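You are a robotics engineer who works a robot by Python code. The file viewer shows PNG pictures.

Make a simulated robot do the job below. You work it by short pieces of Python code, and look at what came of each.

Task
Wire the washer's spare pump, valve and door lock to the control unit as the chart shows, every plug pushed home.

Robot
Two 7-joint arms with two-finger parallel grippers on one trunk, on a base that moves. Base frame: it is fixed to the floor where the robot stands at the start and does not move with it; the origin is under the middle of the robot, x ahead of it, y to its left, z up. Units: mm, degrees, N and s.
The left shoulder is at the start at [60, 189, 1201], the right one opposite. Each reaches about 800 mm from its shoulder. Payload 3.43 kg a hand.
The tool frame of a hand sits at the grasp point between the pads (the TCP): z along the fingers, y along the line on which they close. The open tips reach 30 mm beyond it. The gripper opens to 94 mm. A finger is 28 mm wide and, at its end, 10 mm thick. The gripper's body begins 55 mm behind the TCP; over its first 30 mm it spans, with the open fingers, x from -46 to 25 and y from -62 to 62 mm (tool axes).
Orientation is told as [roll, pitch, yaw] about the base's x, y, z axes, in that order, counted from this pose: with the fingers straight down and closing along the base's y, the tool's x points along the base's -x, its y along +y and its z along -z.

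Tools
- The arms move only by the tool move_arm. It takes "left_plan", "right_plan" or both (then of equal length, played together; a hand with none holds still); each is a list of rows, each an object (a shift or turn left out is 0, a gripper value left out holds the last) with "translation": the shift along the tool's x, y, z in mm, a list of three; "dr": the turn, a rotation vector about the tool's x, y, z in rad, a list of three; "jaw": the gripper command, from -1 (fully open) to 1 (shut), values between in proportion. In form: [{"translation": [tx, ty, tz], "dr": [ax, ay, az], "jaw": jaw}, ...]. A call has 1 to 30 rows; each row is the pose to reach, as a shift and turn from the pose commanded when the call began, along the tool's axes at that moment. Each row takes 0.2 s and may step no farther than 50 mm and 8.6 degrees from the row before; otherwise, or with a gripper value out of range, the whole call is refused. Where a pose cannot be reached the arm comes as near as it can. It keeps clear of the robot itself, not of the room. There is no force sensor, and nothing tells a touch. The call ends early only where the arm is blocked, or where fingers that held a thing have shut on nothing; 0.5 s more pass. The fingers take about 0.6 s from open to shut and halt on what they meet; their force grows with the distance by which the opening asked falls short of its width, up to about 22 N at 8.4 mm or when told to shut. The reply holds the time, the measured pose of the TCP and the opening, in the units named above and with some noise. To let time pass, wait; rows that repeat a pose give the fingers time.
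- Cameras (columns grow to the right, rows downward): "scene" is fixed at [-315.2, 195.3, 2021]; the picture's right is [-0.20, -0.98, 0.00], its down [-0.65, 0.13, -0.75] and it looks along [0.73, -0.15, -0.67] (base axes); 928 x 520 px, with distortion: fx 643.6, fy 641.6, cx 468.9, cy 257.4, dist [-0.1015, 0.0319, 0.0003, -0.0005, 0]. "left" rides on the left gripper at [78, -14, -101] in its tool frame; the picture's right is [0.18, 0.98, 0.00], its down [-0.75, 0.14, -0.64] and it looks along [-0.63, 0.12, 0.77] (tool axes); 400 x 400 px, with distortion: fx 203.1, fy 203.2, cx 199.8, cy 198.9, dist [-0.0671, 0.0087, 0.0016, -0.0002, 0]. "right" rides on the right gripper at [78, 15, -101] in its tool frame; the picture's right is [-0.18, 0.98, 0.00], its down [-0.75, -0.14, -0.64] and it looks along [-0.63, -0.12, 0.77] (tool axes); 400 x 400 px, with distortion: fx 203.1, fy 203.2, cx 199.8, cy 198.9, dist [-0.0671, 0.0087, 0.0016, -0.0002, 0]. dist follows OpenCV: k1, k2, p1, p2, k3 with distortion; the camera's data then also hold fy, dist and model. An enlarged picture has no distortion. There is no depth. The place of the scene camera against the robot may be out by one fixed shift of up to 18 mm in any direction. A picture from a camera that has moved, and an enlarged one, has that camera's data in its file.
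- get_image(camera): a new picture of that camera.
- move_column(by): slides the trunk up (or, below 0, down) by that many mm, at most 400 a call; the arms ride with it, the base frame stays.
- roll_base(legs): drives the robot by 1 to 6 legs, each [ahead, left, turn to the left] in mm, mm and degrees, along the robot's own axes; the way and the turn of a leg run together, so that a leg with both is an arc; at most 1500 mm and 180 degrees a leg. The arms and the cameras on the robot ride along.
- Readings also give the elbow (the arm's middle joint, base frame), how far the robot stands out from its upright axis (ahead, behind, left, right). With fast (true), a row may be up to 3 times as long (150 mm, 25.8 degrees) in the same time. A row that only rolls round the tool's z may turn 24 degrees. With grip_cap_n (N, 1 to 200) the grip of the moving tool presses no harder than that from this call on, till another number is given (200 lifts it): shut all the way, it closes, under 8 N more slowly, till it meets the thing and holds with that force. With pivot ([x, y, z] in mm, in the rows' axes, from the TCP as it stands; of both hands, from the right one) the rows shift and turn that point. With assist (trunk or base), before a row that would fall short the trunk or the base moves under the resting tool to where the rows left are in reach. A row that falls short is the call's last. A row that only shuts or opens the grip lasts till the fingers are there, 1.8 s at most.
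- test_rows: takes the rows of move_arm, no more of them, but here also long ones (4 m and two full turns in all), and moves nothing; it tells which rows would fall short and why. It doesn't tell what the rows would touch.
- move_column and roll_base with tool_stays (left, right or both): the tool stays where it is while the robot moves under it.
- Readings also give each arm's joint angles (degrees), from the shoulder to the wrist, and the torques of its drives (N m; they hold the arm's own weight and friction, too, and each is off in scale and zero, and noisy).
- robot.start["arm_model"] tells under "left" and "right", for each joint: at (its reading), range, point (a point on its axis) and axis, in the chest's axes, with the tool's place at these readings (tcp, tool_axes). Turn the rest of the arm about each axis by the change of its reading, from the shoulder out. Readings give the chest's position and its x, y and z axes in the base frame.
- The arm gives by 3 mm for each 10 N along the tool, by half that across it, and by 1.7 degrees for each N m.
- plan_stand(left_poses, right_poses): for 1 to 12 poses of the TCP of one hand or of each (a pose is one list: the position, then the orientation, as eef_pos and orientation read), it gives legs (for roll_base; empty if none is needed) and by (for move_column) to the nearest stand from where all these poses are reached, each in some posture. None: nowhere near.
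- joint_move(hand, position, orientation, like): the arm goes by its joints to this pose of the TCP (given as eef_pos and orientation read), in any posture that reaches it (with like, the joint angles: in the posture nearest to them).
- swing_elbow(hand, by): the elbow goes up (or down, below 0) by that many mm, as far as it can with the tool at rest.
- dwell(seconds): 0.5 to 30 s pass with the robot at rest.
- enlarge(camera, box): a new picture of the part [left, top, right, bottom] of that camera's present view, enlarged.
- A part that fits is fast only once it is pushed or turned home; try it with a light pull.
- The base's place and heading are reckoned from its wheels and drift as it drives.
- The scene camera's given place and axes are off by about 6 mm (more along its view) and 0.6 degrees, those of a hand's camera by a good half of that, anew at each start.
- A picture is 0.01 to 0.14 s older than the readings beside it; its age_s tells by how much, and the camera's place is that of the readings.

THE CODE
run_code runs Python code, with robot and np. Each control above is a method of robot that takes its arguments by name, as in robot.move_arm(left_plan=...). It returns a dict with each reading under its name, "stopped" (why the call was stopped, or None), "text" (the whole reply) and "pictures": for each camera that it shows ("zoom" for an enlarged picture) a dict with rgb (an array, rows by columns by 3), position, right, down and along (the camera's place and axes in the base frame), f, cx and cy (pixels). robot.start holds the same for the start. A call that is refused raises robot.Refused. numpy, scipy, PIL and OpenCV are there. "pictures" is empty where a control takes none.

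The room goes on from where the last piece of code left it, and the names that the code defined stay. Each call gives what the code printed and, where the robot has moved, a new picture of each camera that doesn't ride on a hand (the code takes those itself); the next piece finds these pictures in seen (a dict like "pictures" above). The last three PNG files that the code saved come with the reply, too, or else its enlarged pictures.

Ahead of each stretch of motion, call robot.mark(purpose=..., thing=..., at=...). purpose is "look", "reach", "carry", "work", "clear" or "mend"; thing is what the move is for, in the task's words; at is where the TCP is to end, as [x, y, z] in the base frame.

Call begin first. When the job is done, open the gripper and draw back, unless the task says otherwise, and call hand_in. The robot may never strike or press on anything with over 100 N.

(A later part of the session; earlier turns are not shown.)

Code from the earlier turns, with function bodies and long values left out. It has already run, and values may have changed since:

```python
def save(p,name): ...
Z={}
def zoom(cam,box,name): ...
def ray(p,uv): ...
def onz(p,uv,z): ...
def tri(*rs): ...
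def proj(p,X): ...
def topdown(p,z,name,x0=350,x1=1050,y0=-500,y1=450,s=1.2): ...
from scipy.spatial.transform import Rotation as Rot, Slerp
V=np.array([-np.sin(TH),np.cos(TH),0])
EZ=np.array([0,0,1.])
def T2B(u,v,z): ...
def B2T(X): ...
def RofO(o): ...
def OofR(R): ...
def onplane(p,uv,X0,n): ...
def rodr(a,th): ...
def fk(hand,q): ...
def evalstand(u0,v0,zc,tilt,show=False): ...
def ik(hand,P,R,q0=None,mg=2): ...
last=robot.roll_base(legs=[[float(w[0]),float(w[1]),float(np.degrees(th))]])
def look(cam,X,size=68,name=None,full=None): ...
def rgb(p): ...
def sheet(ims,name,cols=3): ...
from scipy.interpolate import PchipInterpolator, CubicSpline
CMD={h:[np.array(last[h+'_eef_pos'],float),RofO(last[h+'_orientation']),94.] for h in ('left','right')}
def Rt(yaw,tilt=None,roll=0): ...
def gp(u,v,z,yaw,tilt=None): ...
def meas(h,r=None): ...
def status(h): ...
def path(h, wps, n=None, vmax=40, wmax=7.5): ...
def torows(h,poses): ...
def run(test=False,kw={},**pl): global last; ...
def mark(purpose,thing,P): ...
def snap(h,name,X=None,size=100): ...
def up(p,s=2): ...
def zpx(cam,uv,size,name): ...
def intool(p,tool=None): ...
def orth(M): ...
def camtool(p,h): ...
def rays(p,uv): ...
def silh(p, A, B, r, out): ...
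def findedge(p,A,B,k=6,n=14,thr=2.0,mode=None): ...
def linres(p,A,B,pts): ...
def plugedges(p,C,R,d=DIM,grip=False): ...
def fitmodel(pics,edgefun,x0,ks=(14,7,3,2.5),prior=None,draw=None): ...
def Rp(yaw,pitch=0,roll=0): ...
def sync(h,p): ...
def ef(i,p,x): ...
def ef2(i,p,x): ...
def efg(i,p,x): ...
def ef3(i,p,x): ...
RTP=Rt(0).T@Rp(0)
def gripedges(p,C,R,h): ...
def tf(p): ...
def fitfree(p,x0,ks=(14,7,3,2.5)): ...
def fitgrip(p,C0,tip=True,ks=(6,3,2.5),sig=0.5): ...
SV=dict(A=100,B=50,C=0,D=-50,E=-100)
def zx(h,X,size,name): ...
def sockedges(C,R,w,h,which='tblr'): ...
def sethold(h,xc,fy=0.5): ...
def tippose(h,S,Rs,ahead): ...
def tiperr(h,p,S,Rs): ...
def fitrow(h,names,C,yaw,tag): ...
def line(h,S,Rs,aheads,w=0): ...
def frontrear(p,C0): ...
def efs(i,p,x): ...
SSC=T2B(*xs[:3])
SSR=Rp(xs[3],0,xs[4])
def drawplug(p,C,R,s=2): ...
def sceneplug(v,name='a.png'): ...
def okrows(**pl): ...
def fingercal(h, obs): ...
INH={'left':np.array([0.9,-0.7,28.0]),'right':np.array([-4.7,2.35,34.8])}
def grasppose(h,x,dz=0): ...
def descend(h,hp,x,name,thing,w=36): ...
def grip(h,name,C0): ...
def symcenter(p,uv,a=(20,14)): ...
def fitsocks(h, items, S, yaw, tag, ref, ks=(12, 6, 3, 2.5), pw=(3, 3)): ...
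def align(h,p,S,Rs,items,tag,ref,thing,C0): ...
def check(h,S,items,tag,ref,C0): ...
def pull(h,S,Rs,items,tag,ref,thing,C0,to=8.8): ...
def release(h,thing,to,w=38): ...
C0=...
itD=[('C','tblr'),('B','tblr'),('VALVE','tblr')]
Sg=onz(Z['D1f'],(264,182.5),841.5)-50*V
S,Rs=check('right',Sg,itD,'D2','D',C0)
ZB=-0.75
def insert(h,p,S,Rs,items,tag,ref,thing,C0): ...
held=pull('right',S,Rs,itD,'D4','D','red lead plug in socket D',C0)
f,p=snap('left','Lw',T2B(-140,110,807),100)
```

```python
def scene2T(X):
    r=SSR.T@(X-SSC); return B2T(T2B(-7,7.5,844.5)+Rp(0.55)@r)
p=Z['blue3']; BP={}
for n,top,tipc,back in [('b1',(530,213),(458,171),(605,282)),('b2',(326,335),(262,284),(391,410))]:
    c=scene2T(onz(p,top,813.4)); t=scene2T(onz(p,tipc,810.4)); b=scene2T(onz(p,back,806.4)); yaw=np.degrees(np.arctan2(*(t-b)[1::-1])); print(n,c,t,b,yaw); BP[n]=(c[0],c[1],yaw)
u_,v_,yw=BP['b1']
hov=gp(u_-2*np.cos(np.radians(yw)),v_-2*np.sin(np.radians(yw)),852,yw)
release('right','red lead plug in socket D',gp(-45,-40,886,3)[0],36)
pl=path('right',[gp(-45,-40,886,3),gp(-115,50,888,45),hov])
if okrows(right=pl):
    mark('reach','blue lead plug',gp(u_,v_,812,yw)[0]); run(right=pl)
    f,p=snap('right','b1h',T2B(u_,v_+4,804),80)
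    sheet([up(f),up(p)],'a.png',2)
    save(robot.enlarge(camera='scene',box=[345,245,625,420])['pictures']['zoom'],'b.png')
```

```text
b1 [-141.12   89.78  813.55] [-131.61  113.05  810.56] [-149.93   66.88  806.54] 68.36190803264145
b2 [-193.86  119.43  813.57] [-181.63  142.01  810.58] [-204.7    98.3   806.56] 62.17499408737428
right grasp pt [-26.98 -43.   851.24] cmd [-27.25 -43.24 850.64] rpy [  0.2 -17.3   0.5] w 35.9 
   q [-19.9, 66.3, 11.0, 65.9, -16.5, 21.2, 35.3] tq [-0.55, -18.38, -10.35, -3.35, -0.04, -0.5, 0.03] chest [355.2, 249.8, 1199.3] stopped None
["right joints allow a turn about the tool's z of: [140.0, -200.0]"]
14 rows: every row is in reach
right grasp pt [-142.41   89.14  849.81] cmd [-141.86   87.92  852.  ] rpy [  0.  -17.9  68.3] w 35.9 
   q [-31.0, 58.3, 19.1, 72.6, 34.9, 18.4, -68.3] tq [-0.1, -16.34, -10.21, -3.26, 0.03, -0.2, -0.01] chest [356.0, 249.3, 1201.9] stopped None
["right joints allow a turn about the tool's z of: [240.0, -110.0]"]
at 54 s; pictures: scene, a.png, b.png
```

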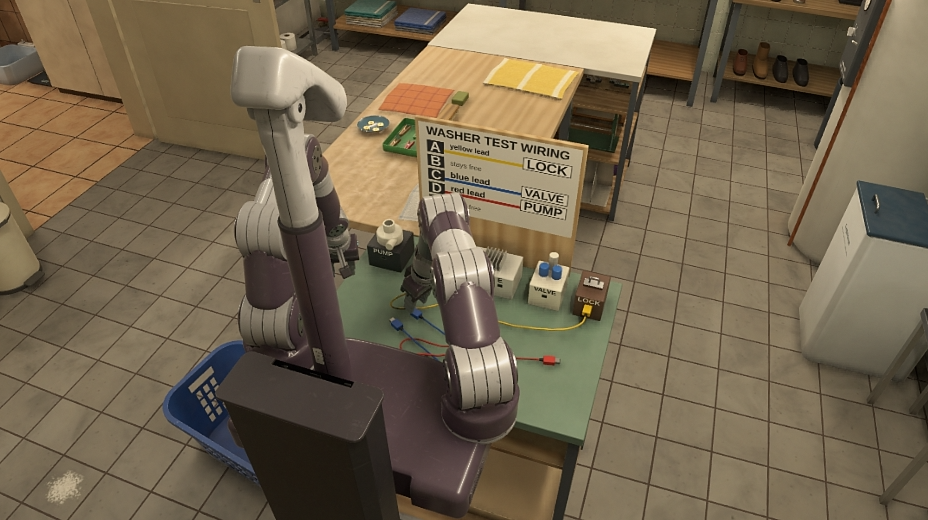

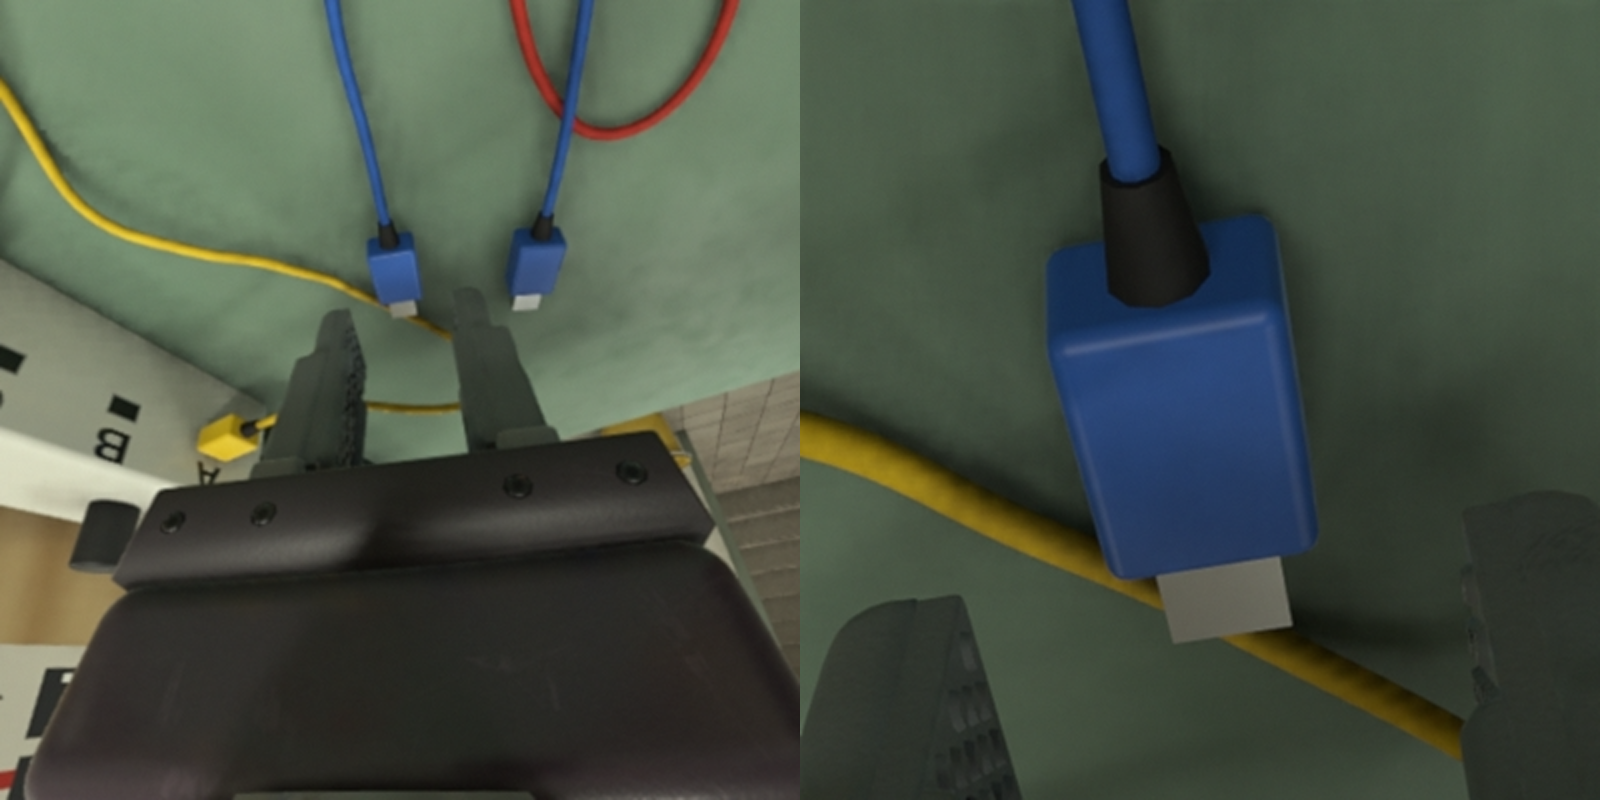

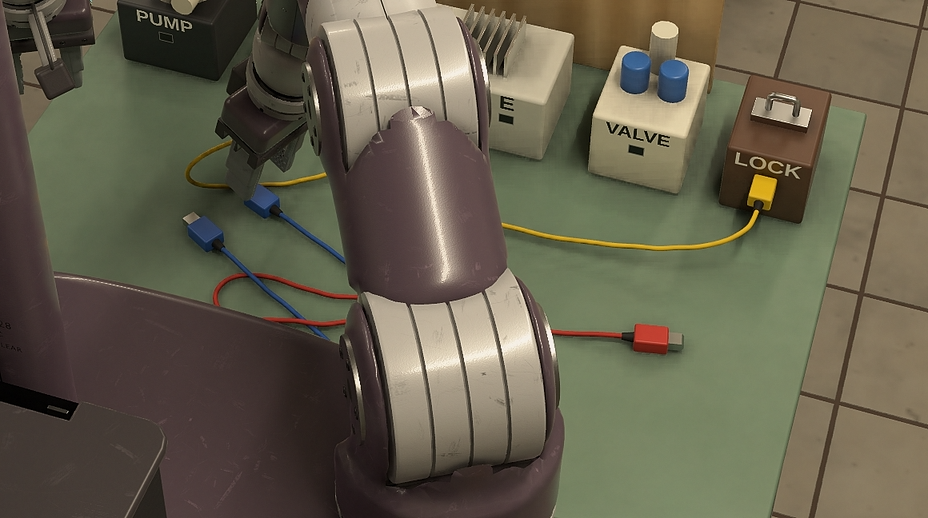

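```python
p=Z['b1h']
c=B2T(onz(p,(197,228),810.5)); print(c)
xh,e,ims=fitfree(p,[c[0],c[1],803.5,68.4]); print(xh,e)
x6,e6,ims6=fitmodel([p],lambda i,p,x:plugedges(p,T2B(*x[:3]),Rp(*x[3:])),np.r_[xh,0,0],ks=(4,2.5)); print(x6,e6)
for uv in [(0,217),(60,238),(110,263),(150,282),(260,335),(320,365)]:
    print(Rp(xh[3]).T@(onz(p,uv,xh[2]-5)-T2B(*xh[:3])))
sheet(ims+ims6,'a.png',2)
```

```text
[-140.28   93.14  810.5 ]
[-139.52   93.85  802.84   67.34] 0.21505212854377662
[-139.33   94.17  802.37   67.45   -0.48    0.27] 0.15358028043829863
[ -0.   -36.06  -5.  ]
[  7.13 -26.69  -5.  ]
[ 15.26 -18.94  -5.  ]
[ 21.88 -12.32  -5.  ]
[42.16  7.7  -5.  ]
[54.94 19.93 -5.  ]
at 54 s; pictures: a.png
```

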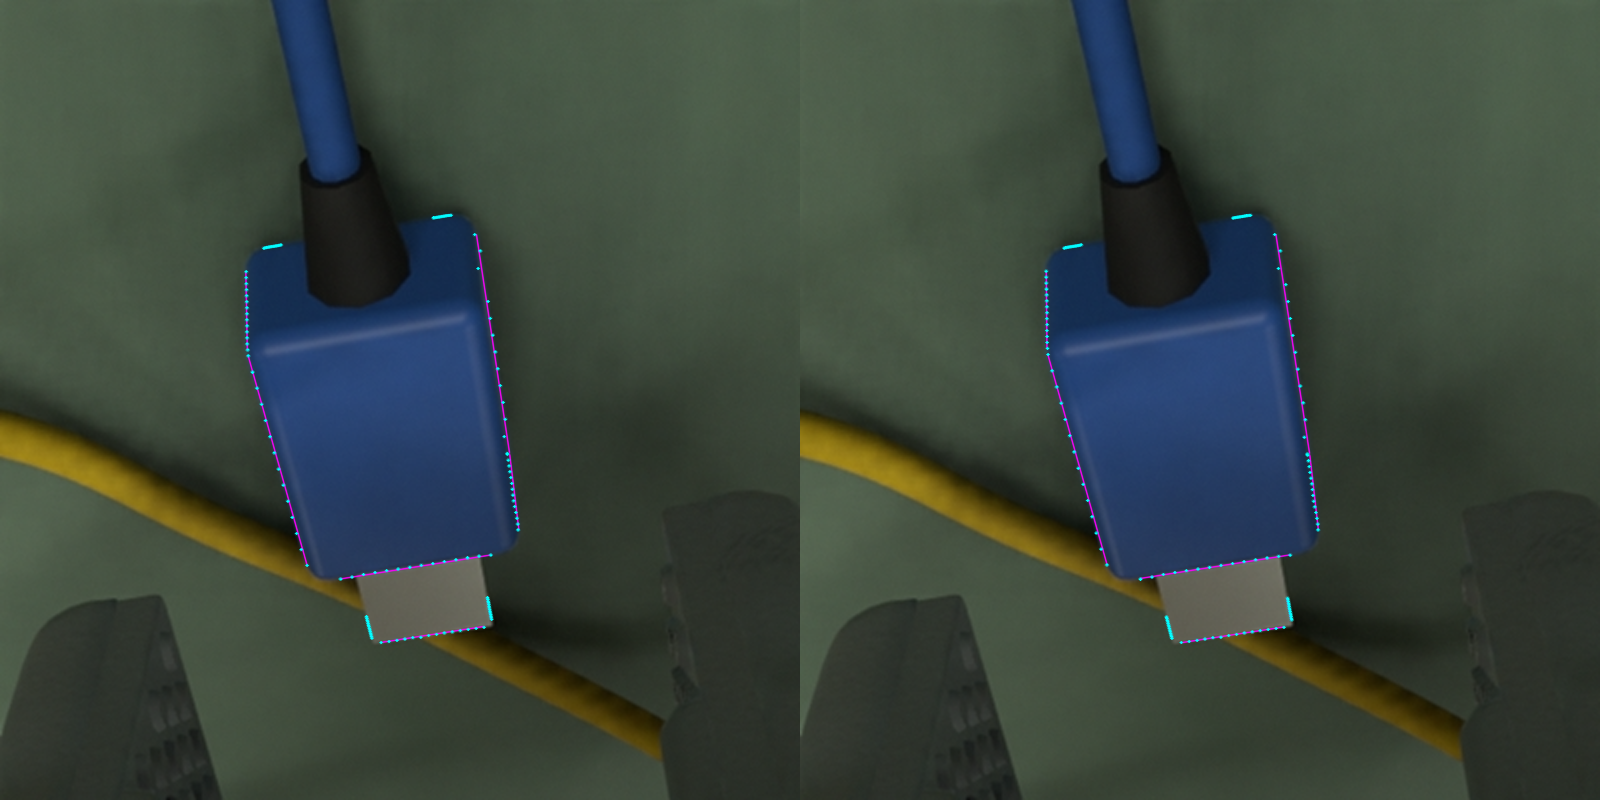

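```python
C0=descend('right',Z['b1h'],xh,'b1g','blue lead plug',w=33)
```

```text
5 rows: every row is in reach
right grasp pt [-141.98   84.32  810.89] cmd [-140.48   85.46  812.61] rpy [ -0.1 -17.7  67.4] w 33.2 
   q [-30.6, 63.3, 21.1, 67.9, 38.5, 16.4, -71.6] tq [-0.27, -17.45, -9.66, -3.08, 0.15, -0.34, 0.01] chest [356.1, 249.3, 1201.9] stopped None
["right joints allow a turn about the tool's z of: [250.0, -110.0]"]
plug [-140.33   93.96  801.43   67.62] 0.2247062309236878 in hand [-6.32  1.75 35.68] want [-4.7   2.35 34.8 ] [ 0.16 -0.22  0.28]
at 55 s; pictures: scene, a.png
```

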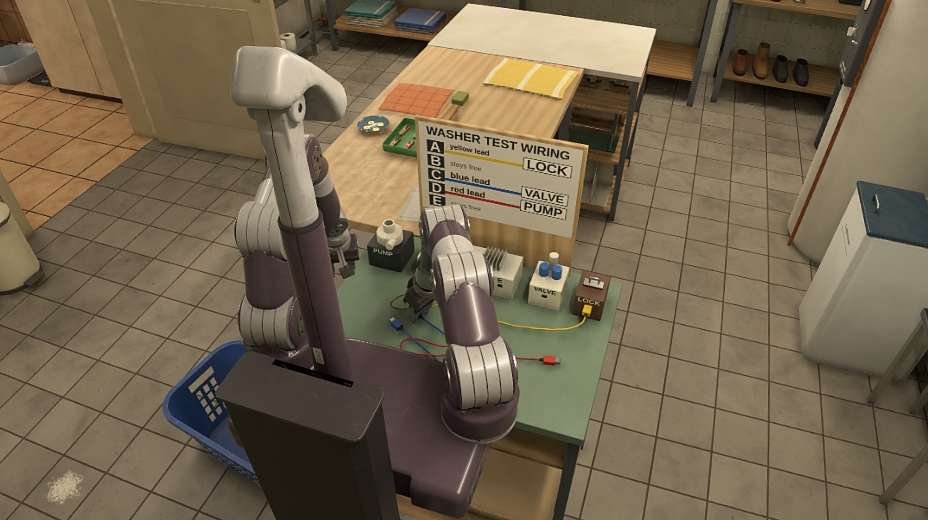

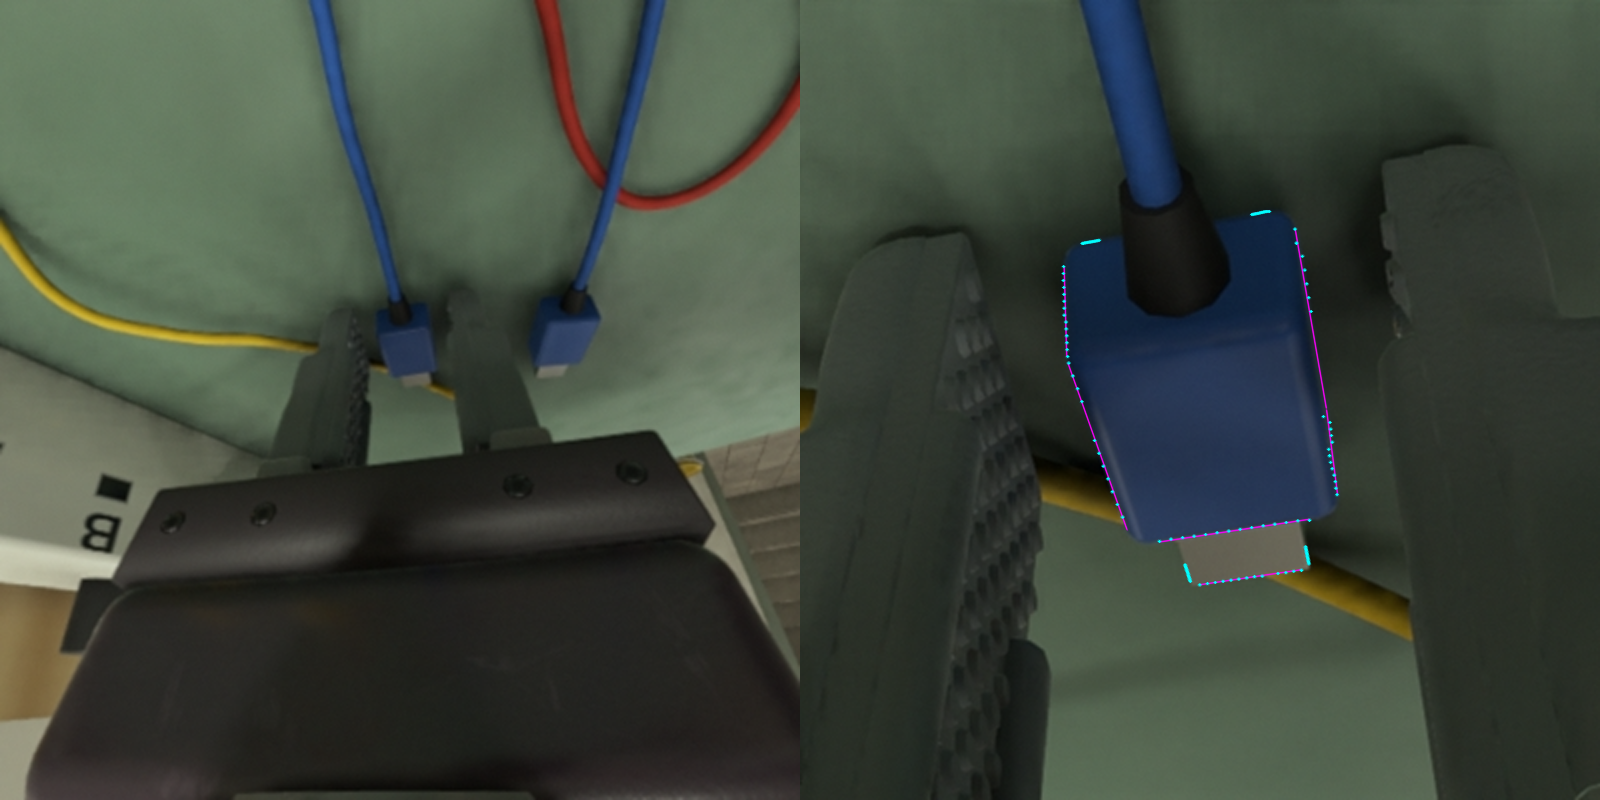

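```python
C0[1]=2.05
xc=grip('right','b1c',C0)
pl=path('right',[gp(-132,76,848,62),gp(-85,0,886,35),gp(-70,-150,878,8),gp(-62,-208,853,1),gp(-54,-212.4,850,0.5),gp(-44.5,-212.4,850,0.5)])
if 17.5<last['right_width']<20.5 and okrows(right=pl):
    mark('carry','blue lead plug to VALVE socket',pl[-1][0]); run(right=pl)
    f,p=snap('right','V1',CMD['right'][0]+CMD['right'][1]@(INH['right']-[6,0,3]),80)
    xc,e,ims=fitgrip(p,C0,sig=0.1); print(xc,e,frontrear(p,C0))
    sheet([up(f),ims[0]],'a.png',2)
    save(robot.enlarge(camera='scene',box=[345,245,625,440])['pictures']['zoom'],'b.png')
```

```text
right grasp pt [-141.75   84.92  811.29] cmd [-140.48   85.46  812.61] rpy [ -0.1 -17.7  67.4] w 19.0 
   q [-30.7, 63.4, 20.8, 67.9, 38.1, 16.4, -71.1] tq [-0.55, -17.07, -9.25, -2.93, 0.17, -0.22, 0.0] chest [356.0, 249.2, 1201.9] stopped None
["right joints allow a turn about the tool's z of: [250.0, -110.0]"]
grip [-7.22  1.56 36.41  1.29 -0.75  1.52] 0.17770586496288146 [-0.39  0.38]
14 rows: every row is in reach
right grasp pt [ -44.5  -212.61  849.96] cmd [ -44.5 -212.4  850. ] rpy [ -0.2 -18.3   0.6] w 19.4 
   q [-0.1, 59.4, 12.3, 83.2, -3.7, 6.9, 4.3] tq [-0.66, -16.43, -9.72, -2.94, 0.1, -0.56, -0.01] chest [355.3, 248.7, 1200.8] stopped None
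["right joints allow a turn about the tool's z of: [170.0, -180.0]"]
[-6.88  1.64 36.    1.52 -0.64  1.85] 0.15627165706204998 [-0.36  0.32]
at 59 s; pictures: scene, a.png, b.png
```

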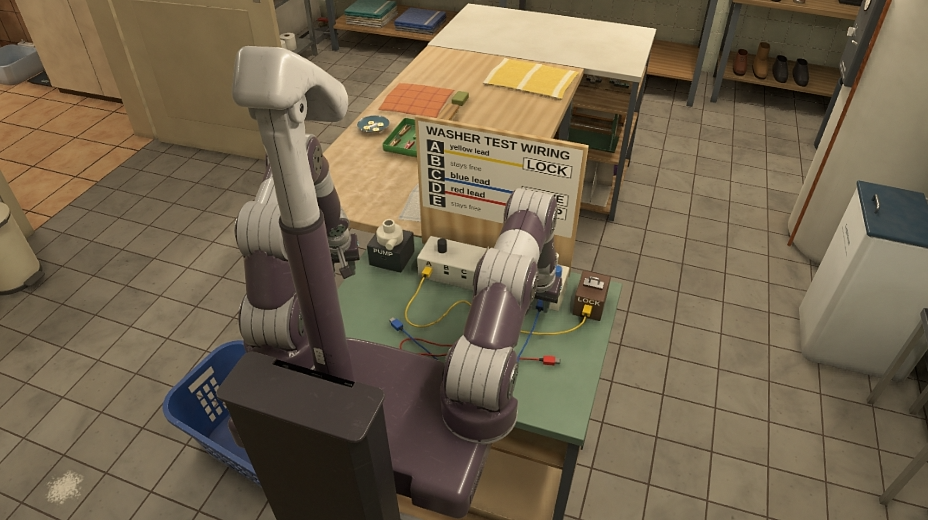

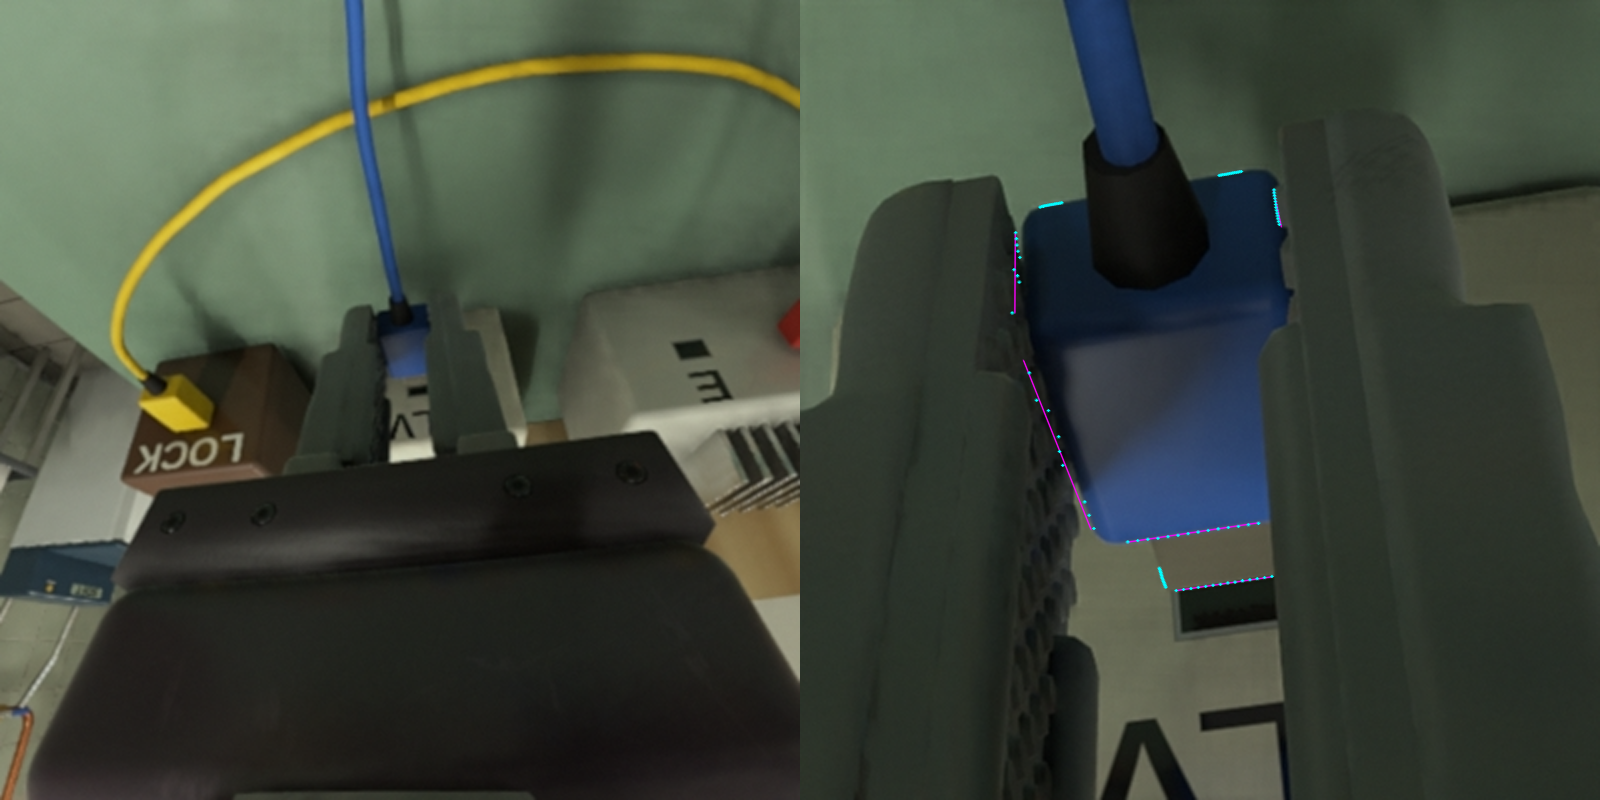

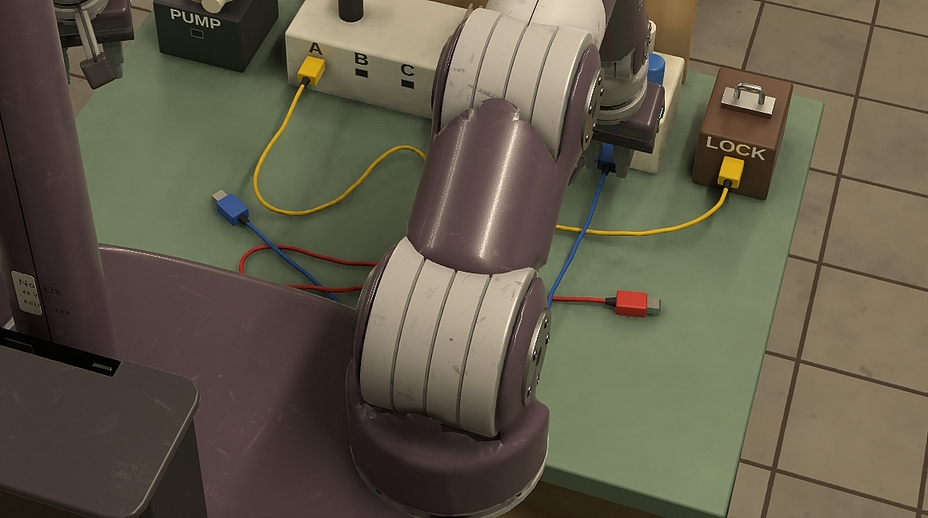

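```python
def fitgrip2(p,C0):
    q=tf(p);h=p['hand']; d=C0-q['position']; d/=np.linalg.norm(d)
    def ef(i,q,x):
        E=gripedges(q,x[:3],RTP@Rot.from_rotvec(np.radians([0,x[3],0])).as_matrix(),h); return E[:3]+E[-2:]
    x,e,ims=fitmodel([q],ef,np.r_[C0,0],ks=(7,3,2.5),prior=lambda x:np.r_[(x[:3]-C0)@d*5,x[3]*0.3])
    return np.r_[x[:3],0,x[3],0],e,ims
xc,e,ims=fitgrip2(Z['V1'],C0); print(xc,e)
sethold('right',xc)
Sg=onz(Z['V1f'],(346,174.5),841.5)-119.8*V
S,Rs=check('right',Sg,[('VALVE','tr'),('E','tblr')],'V2','VALVE',C0)
```

```text
[-6.61  2.35 35.53  0.   -0.36  0.  ] 0.09877464596862634
sockets VALVE [  -1.47 -209.38  842.36    0.53    0.23] 0.033409358596192346
V2 tip error (array([-6.17, -0.82,  0.33]), array([-0.43, -0.64,  0.13])) slip [-0.36  0.32]
at 59 s; pictures: a.png
```

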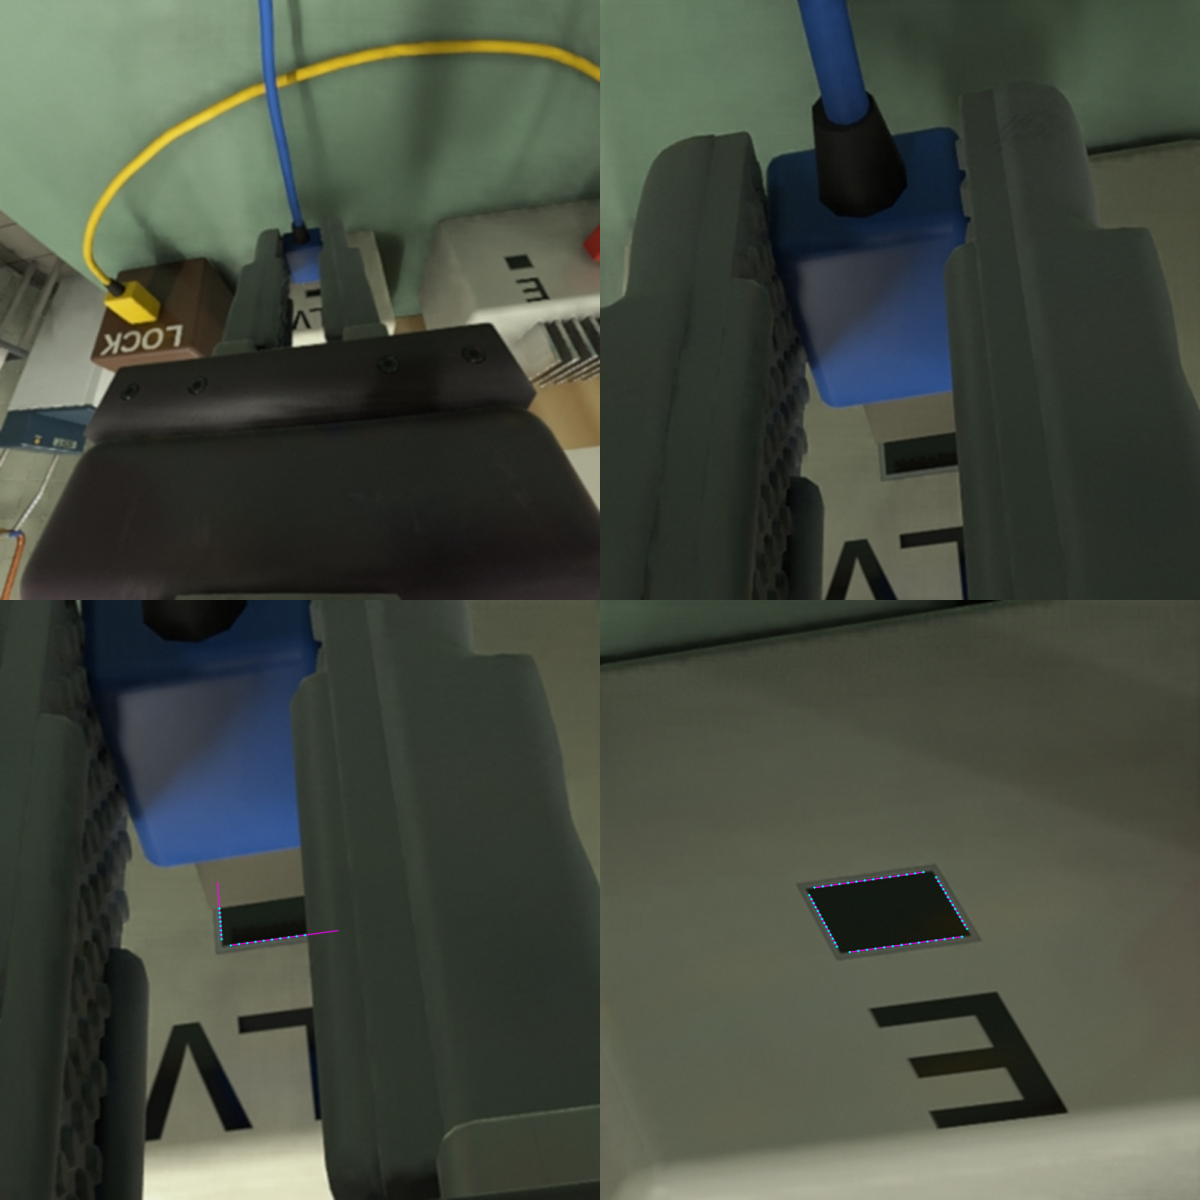

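```python
itV=[('E','tblr')]
insert('right',Z['V2'],S,Rs,itV,'V3','VALVE','blue lead plug into VALVE socket',C0)
sceneplug(SV['VALVE'],'b.png')
zoom('scene',[375,292,445,340],'blue4')
```

```text
right grasp pt [ -33.43 -212.94  850.34] cmd [ -31.54 -212.05  851.55] rpy [ -0.1 -17.3   0.5] w 18.7 
   q [-0.1, 61.5, 10.6, 80.1, -1.2, 10.3, 2.0] tq [-1.18, -17.21, -11.35, -4.37, -0.02, -1.12, 0.04] chest [354.8, 248.7, 1200.9] stopped None
["right joints allow a turn about the tool's z of: [170.0, -170.0]"]
sockets VALVE [  -1.49 -210.83  841.91    0.26    0.19] 0.008727722147622425
V3a tip error (array([ 3.56,  0.48, -1.08]), array([-0.17,  0.18,  0.15])) slip [-0.35  0.31]
right grasp pt [ -23.7  -211.71  851.07] cmd [ -17.54 -211.92  851.55] rpy [ -0.  -16.7   0.4] w 18.7 
   q [-0.1, 63.8, 9.1, 76.5, -1.2, 13.8, 2.1] tq [-1.73, -20.86, -14.63, -7.71, 0.06, -3.24, -0.04] chest [354.0, 249.8, 1201.0] stopped None
["right joints allow a turn about the tool's z of: [170.0, -170.0]"]
sockets VALVE [  -1.97 -210.39  840.62    0.26    0.26] 0.02916132173629761
V3b tip error (array([13.94,  0.58, -1.36]), array([-0.2 ,  0.83,  0.16])) slip [-0.38  0.25]
blue4 (518, 928, 3) 6891.8 1096.5 -371.7
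at 62 s; pictures: scene, a.png, b.png, blue4.png
```

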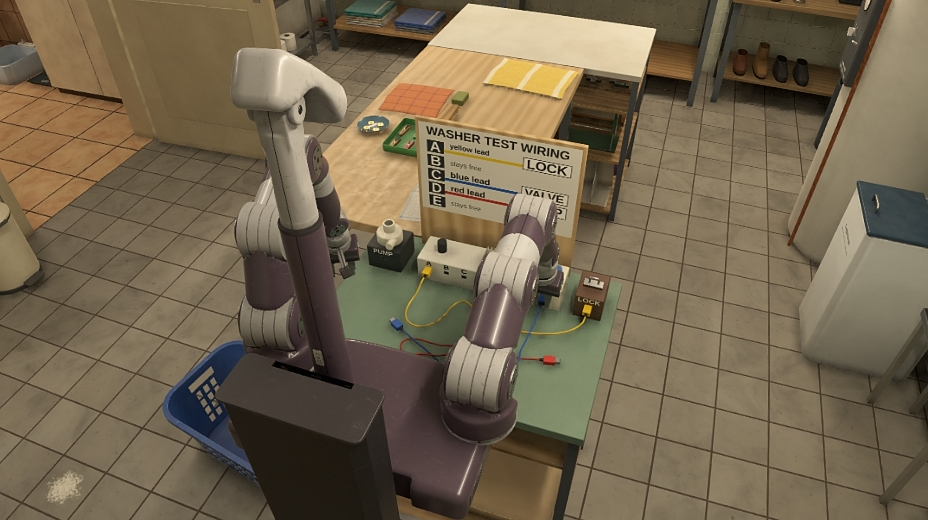

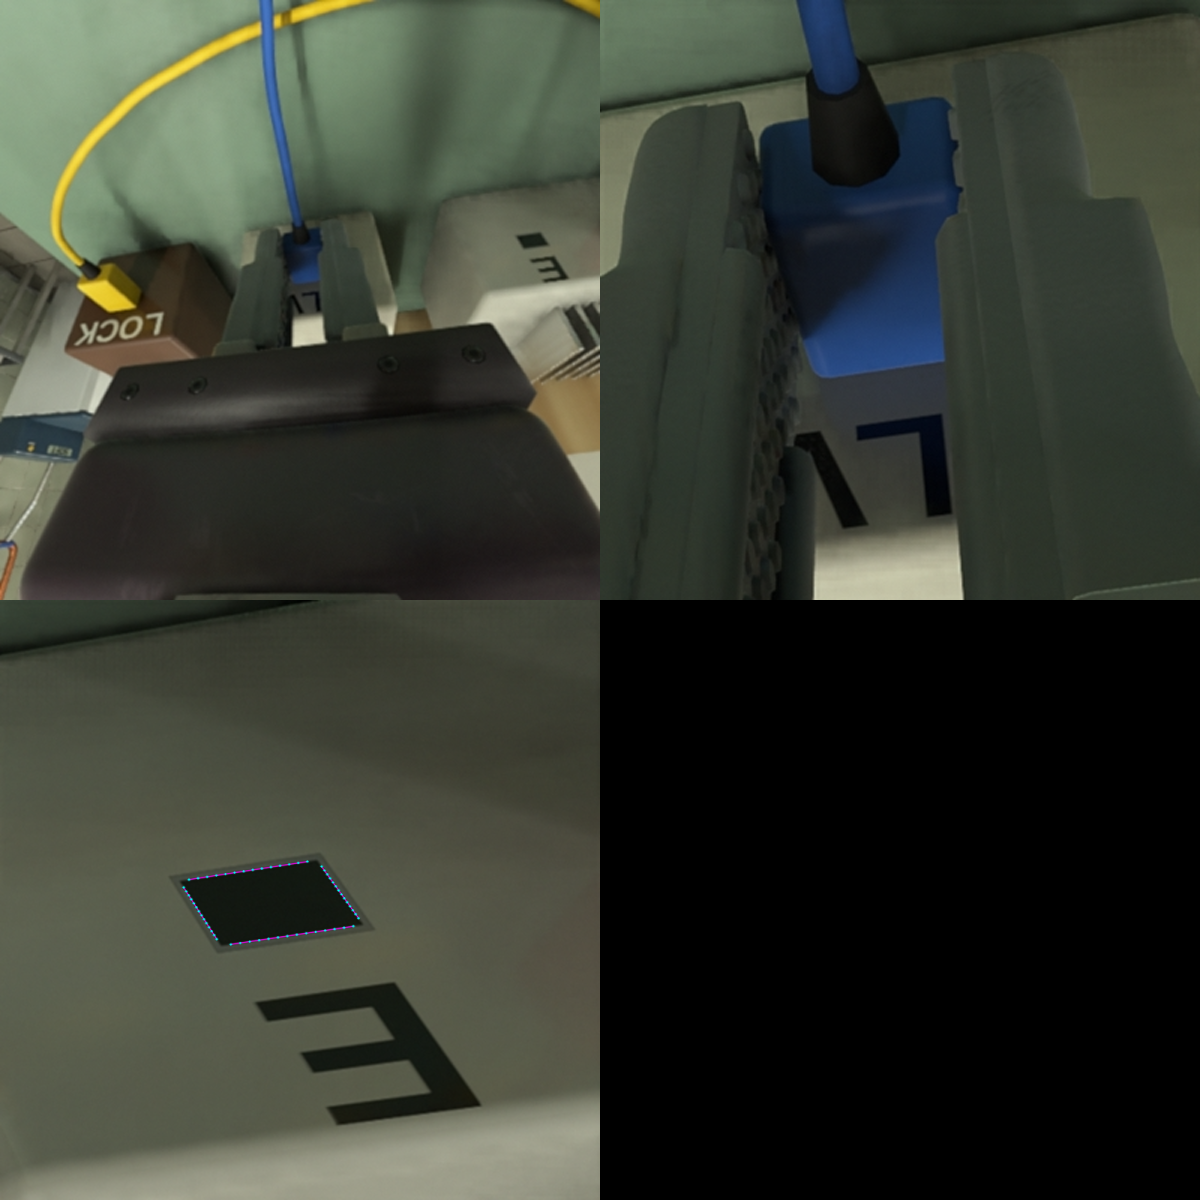

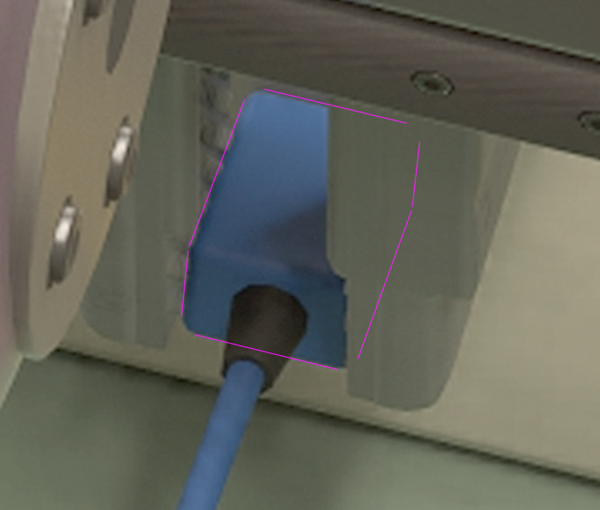

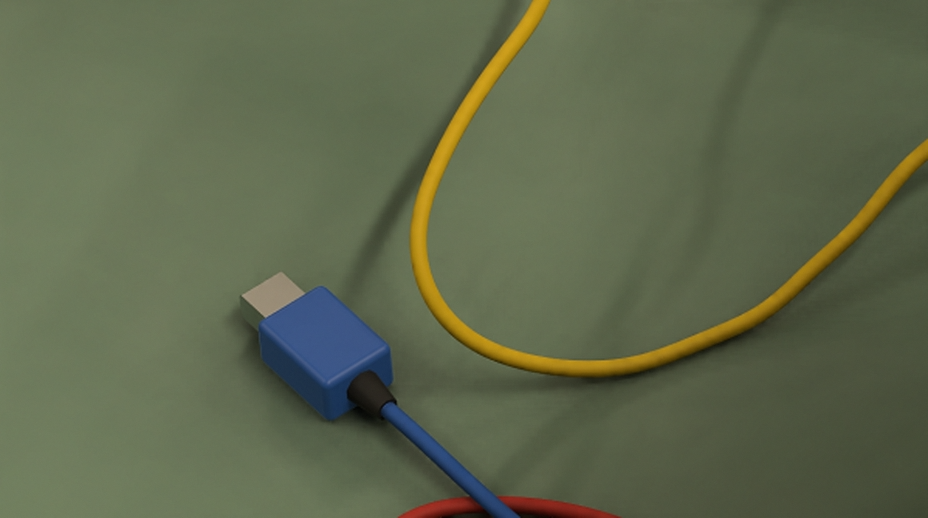

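```python
held=pull('right',S,Rs,itV,'V4','VALVE','blue lead plug in VALVE socket',C0); print(held)
if held and last['right_joint torques'][5]>0.1:
    park=gp(-300,-480,960,-15,0)
    release('right','blue lead plug in VALVE socket',park[0],38)
    u_,v_,yw=BP['b2']
    pR=path('right',[gp(-45,-214,888,0,17),gp(-150,-330,945,-7,6),park])
    pL=path('left',[gp(-186,165,900,52),(*gp(u_-1,v_-1,852,yw),34)])
    if okrows(left=pL,right=pR):
        mark('reach','blue lead, second plug',gp(u_,v_,812,yw)[0]); run(left=pL,right=pR)
        f,p=snap('left','b2h',T2B(u_,v_,807),80)
        sheet([up(f),up(p)],'a.png',2)
        zoom('scene',[345,245,625,420],'ov1')
```

```text
right grasp pt [ -22.87 -212.04  850.23] cmd [ -28.74 -212.02  851.55] rpy [  0.1 -18.    0.4] w 18.7 
   q [-0.1, 62.2, 10.3, 78.7, -0.7, 10.6, 1.7] tq [-2.01, -14.96, -7.33, -0.19, 0.08, 1.35, -0.03] chest [357.1, 247.8, 1200.7] stopped None
["right joints allow a turn about the tool's z of: [170.0, -170.0]"]
sockets VALVE [  -2.94 -211.5   841.72    0.21    0.28] 0.044946325977882444
V4 tip error (array([14.06,  0.74, -1.3 ]), array([-0.15, -0.37,  0.16])) slip [-0.39  0.24]
True
right grasp pt [ -28.48 -211.97  849.55] cmd [ -28.74 -212.02  851.55] rpy [  0.1 -17.4   0.3] w 37.8 
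   q [-0.3, 62.0, 10.4, 79.0, -1.6, 11.0, 2.8] tq [-0.51, -17.33, -9.56, -2.82, 0.01, -0.58, 0.05] chest [355.8, 248.9, 1200.1] stopped None
["right joints allow a turn about the tool's z of: [170.0, -170.0]"]
14 rows: every row is in reach
left grasp pt [-194.46  118.52  855.11] cmd [-194.86  118.43  852.  ] rpy [  0.3 -17.9  62.2] w 35.1 
   q [-17.0, 23.9, 66.3, 68.2, -45.7, 24.8, 120.3] tq [0.97, -10.64, -9.15, -2.04, -0.49, 0.49, -0.05] chest [353.2, 247.9, 1201.8] stopped None
right grasp pt [-301.62 -477.93  960.3 ] cmd [-300. -480.  960.] rpy [  0.2   0.2 -14.9] w 37.8 
   q [45.7, 30.9, 15.6, 109.4, 0.3, 24.3, -29.8] tq [-0.34, -12.3, -7.96, -2.28, 0.04, -0.15, 0.0] chest [353.2, 247.9, 1201.8] stopped None
["left joints allow a turn about the tool's z of: [330.0, -60.0]", "right joints allow a turn about the tool's z of: [200.0, -140.0]"]
ov1 (518, 928, 3) 1878.6 415.8 36.4
at 68 s; pictures: scene, a.png, ov1.png
```

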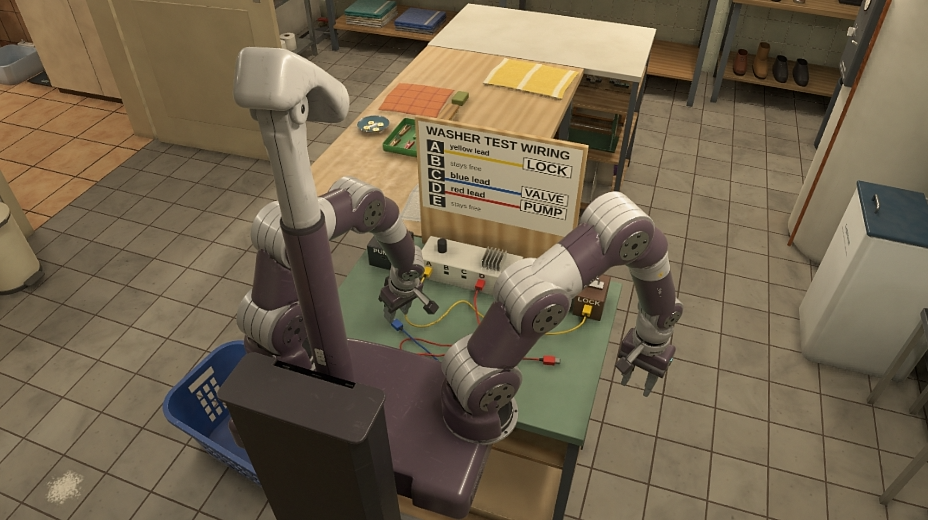

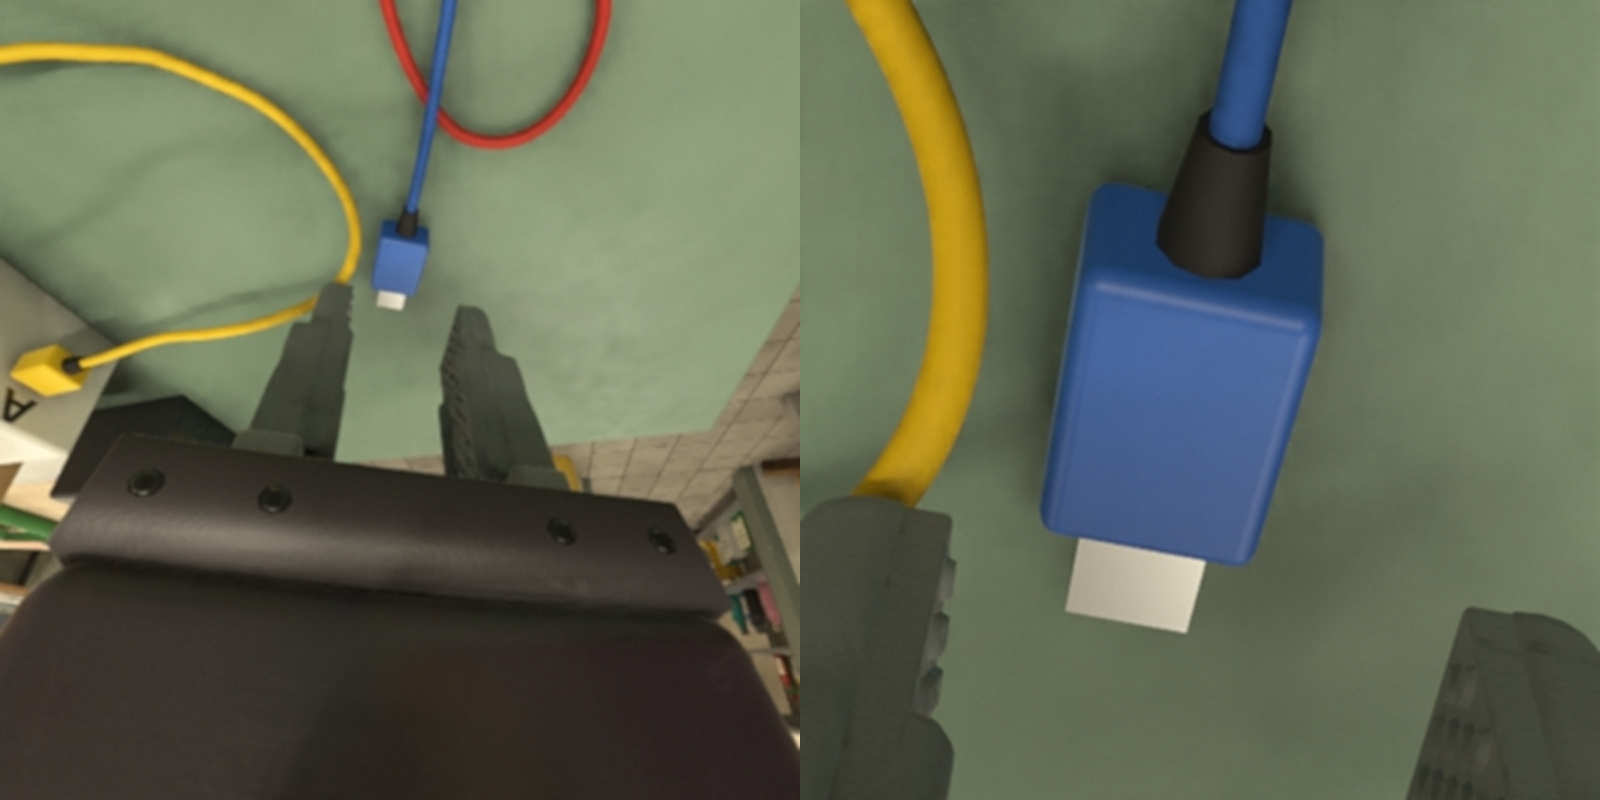

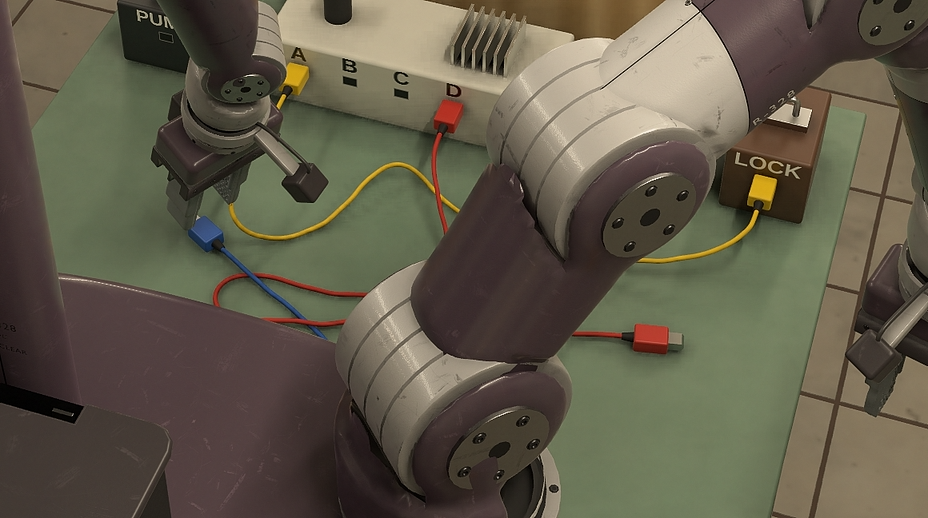

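```python
p=Z['b2h']
c=B2T(onz(p,(187,213),814)); print(c)
xh,e,ims=fitfree(p,[c[0],c[1],807,62.2]); print(xh,e)
ps=Z['blue4']; off=T2B(xh[0],xh[1],xh[2]+7)-onz(ps,(326,335),813.4)
curve=np.array([(540,5),(500,62),(462,118),(432,175),(418,235),(426,287),(455,328),(505,356),(580,369),(650,358),(740,324)],float)
cs=CubicSpline(np.arange(len(curve)),curve)(np.linspace(0,len(curve)-1,400))
RS=[(ray(ps,uv)[0]+off,ray(ps,uv)[1]) for uv in cs]
for uv in [(80,30),(125,49),(152,71),(170,95),(177,115),(176,130),(171,140),(155,153),(130,162)]:
    r=ray(Z['b2hf'],uv); best=min((tri(r,s) for s in RS),key=lambda t:t[1][0]+(50 if not 798<t[0][2]<850 else 0))
    print(uv,Rp(xh[3]).T@(best[0]-T2B(*xh[:3])),best[1])
P,R=camtool(p,'left')
for c_ in [(18.8,-18.5,25.8),(-8.2,-18.5,25.8)]: print('finger',Rp(xh[3]).T@(P+R@np.array(c_)-T2B(*xh[:3])))
```

```text
[-193.23  115.38  814.  ]
[-192.14  117.73  805.41   61.55] 0.18591882278473126
(80, 30) [-56.96 -81.71  -1.5 ] [2.14, 2.14]
(125, 49) [-50.33 -58.05  -2.81] [0.06, 0.06]
(152, 71) [-39.65 -40.71  -2.63] [0.05, 0.05]
(170, 95) [-29.52 -26.45   5.68] [0.01, 0.01]
(177, 115) [-21.63 -19.53  15.82] [0.03, 0.03]
(176, 130) [-15.35 -18.64  24.46] [0.04, 0.04]
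(171, 140) [-10.6  -21.08  30.14] [0.07, 0.07]
(155, 153) [ -2.52 -31.15  37.64] [0.08, 0.08]
(130, 162) [  5.89 -48.58  42.46] [0.08, 0.08]
finger [-17.03 -16.12  39.22]
finger [  8.66 -15.91  47.53]
at 68 s; pictures: none, as the robot has not moved
```

```python
sync('left',Z['b2h']); lat=Rp(xh[3])[:,1]
xt=xh.copy(); xt[2]+=0.5
def go(dz,dy,w=None):
    P,R=grasppose('left',xt,dz); return (P+lat*dy,R,w)
pl=path('left',[go(38,11,31),go(22,13),go(14,8),go(11,1.5),go(0,0)],n=8)
if okrows(left=pl):
    mark('reach','blue lead, second plug',pl[-1][0]); run(left=pl)
    f,p=snap('left','b2g',T2B(*xh[:3]),90)
    xg,e,ims=fitfree(p,xh); P,R=camtool(p,'left'); C0=R.T@(T2B(*xg[:3])-P)
    print('plug',xg,e,'in hand',C0,'want',INH['left'],np.degrees(Rot.from_matrix(RTP.T@R.T@Rp(xg[3])).as_rotvec()))
    sheet([up(f),ims[0]],'a.png',2)
```

```text
8 rows: every row is in reach
left grasp pt [-194.58  117.89  811.45] cmd [-193.08  117.46  810.95] rpy [  0.1 -18.2  61.5] w 30.9 
   q [-17.3, 31.6, 69.3, 59.7, -50.1, 23.4, 124.8] tq [0.88, -11.03, -8.37, -2.2, -0.44, 0.42, -0.09] chest [352.9, 248.1, 1201.8] stopped None
["left joints allow a turn about the tool's z of: [340.0, -60.0]"]
plug [-192.27  111.68  811.96   62.73] 0.36895248131159625 in hand [ 4.59 -4.45 20.93] want [ 0.9 -0.7 28. ] [-0.18  0.17  1.06]
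at 70 s; pictures: scene, a.png
```

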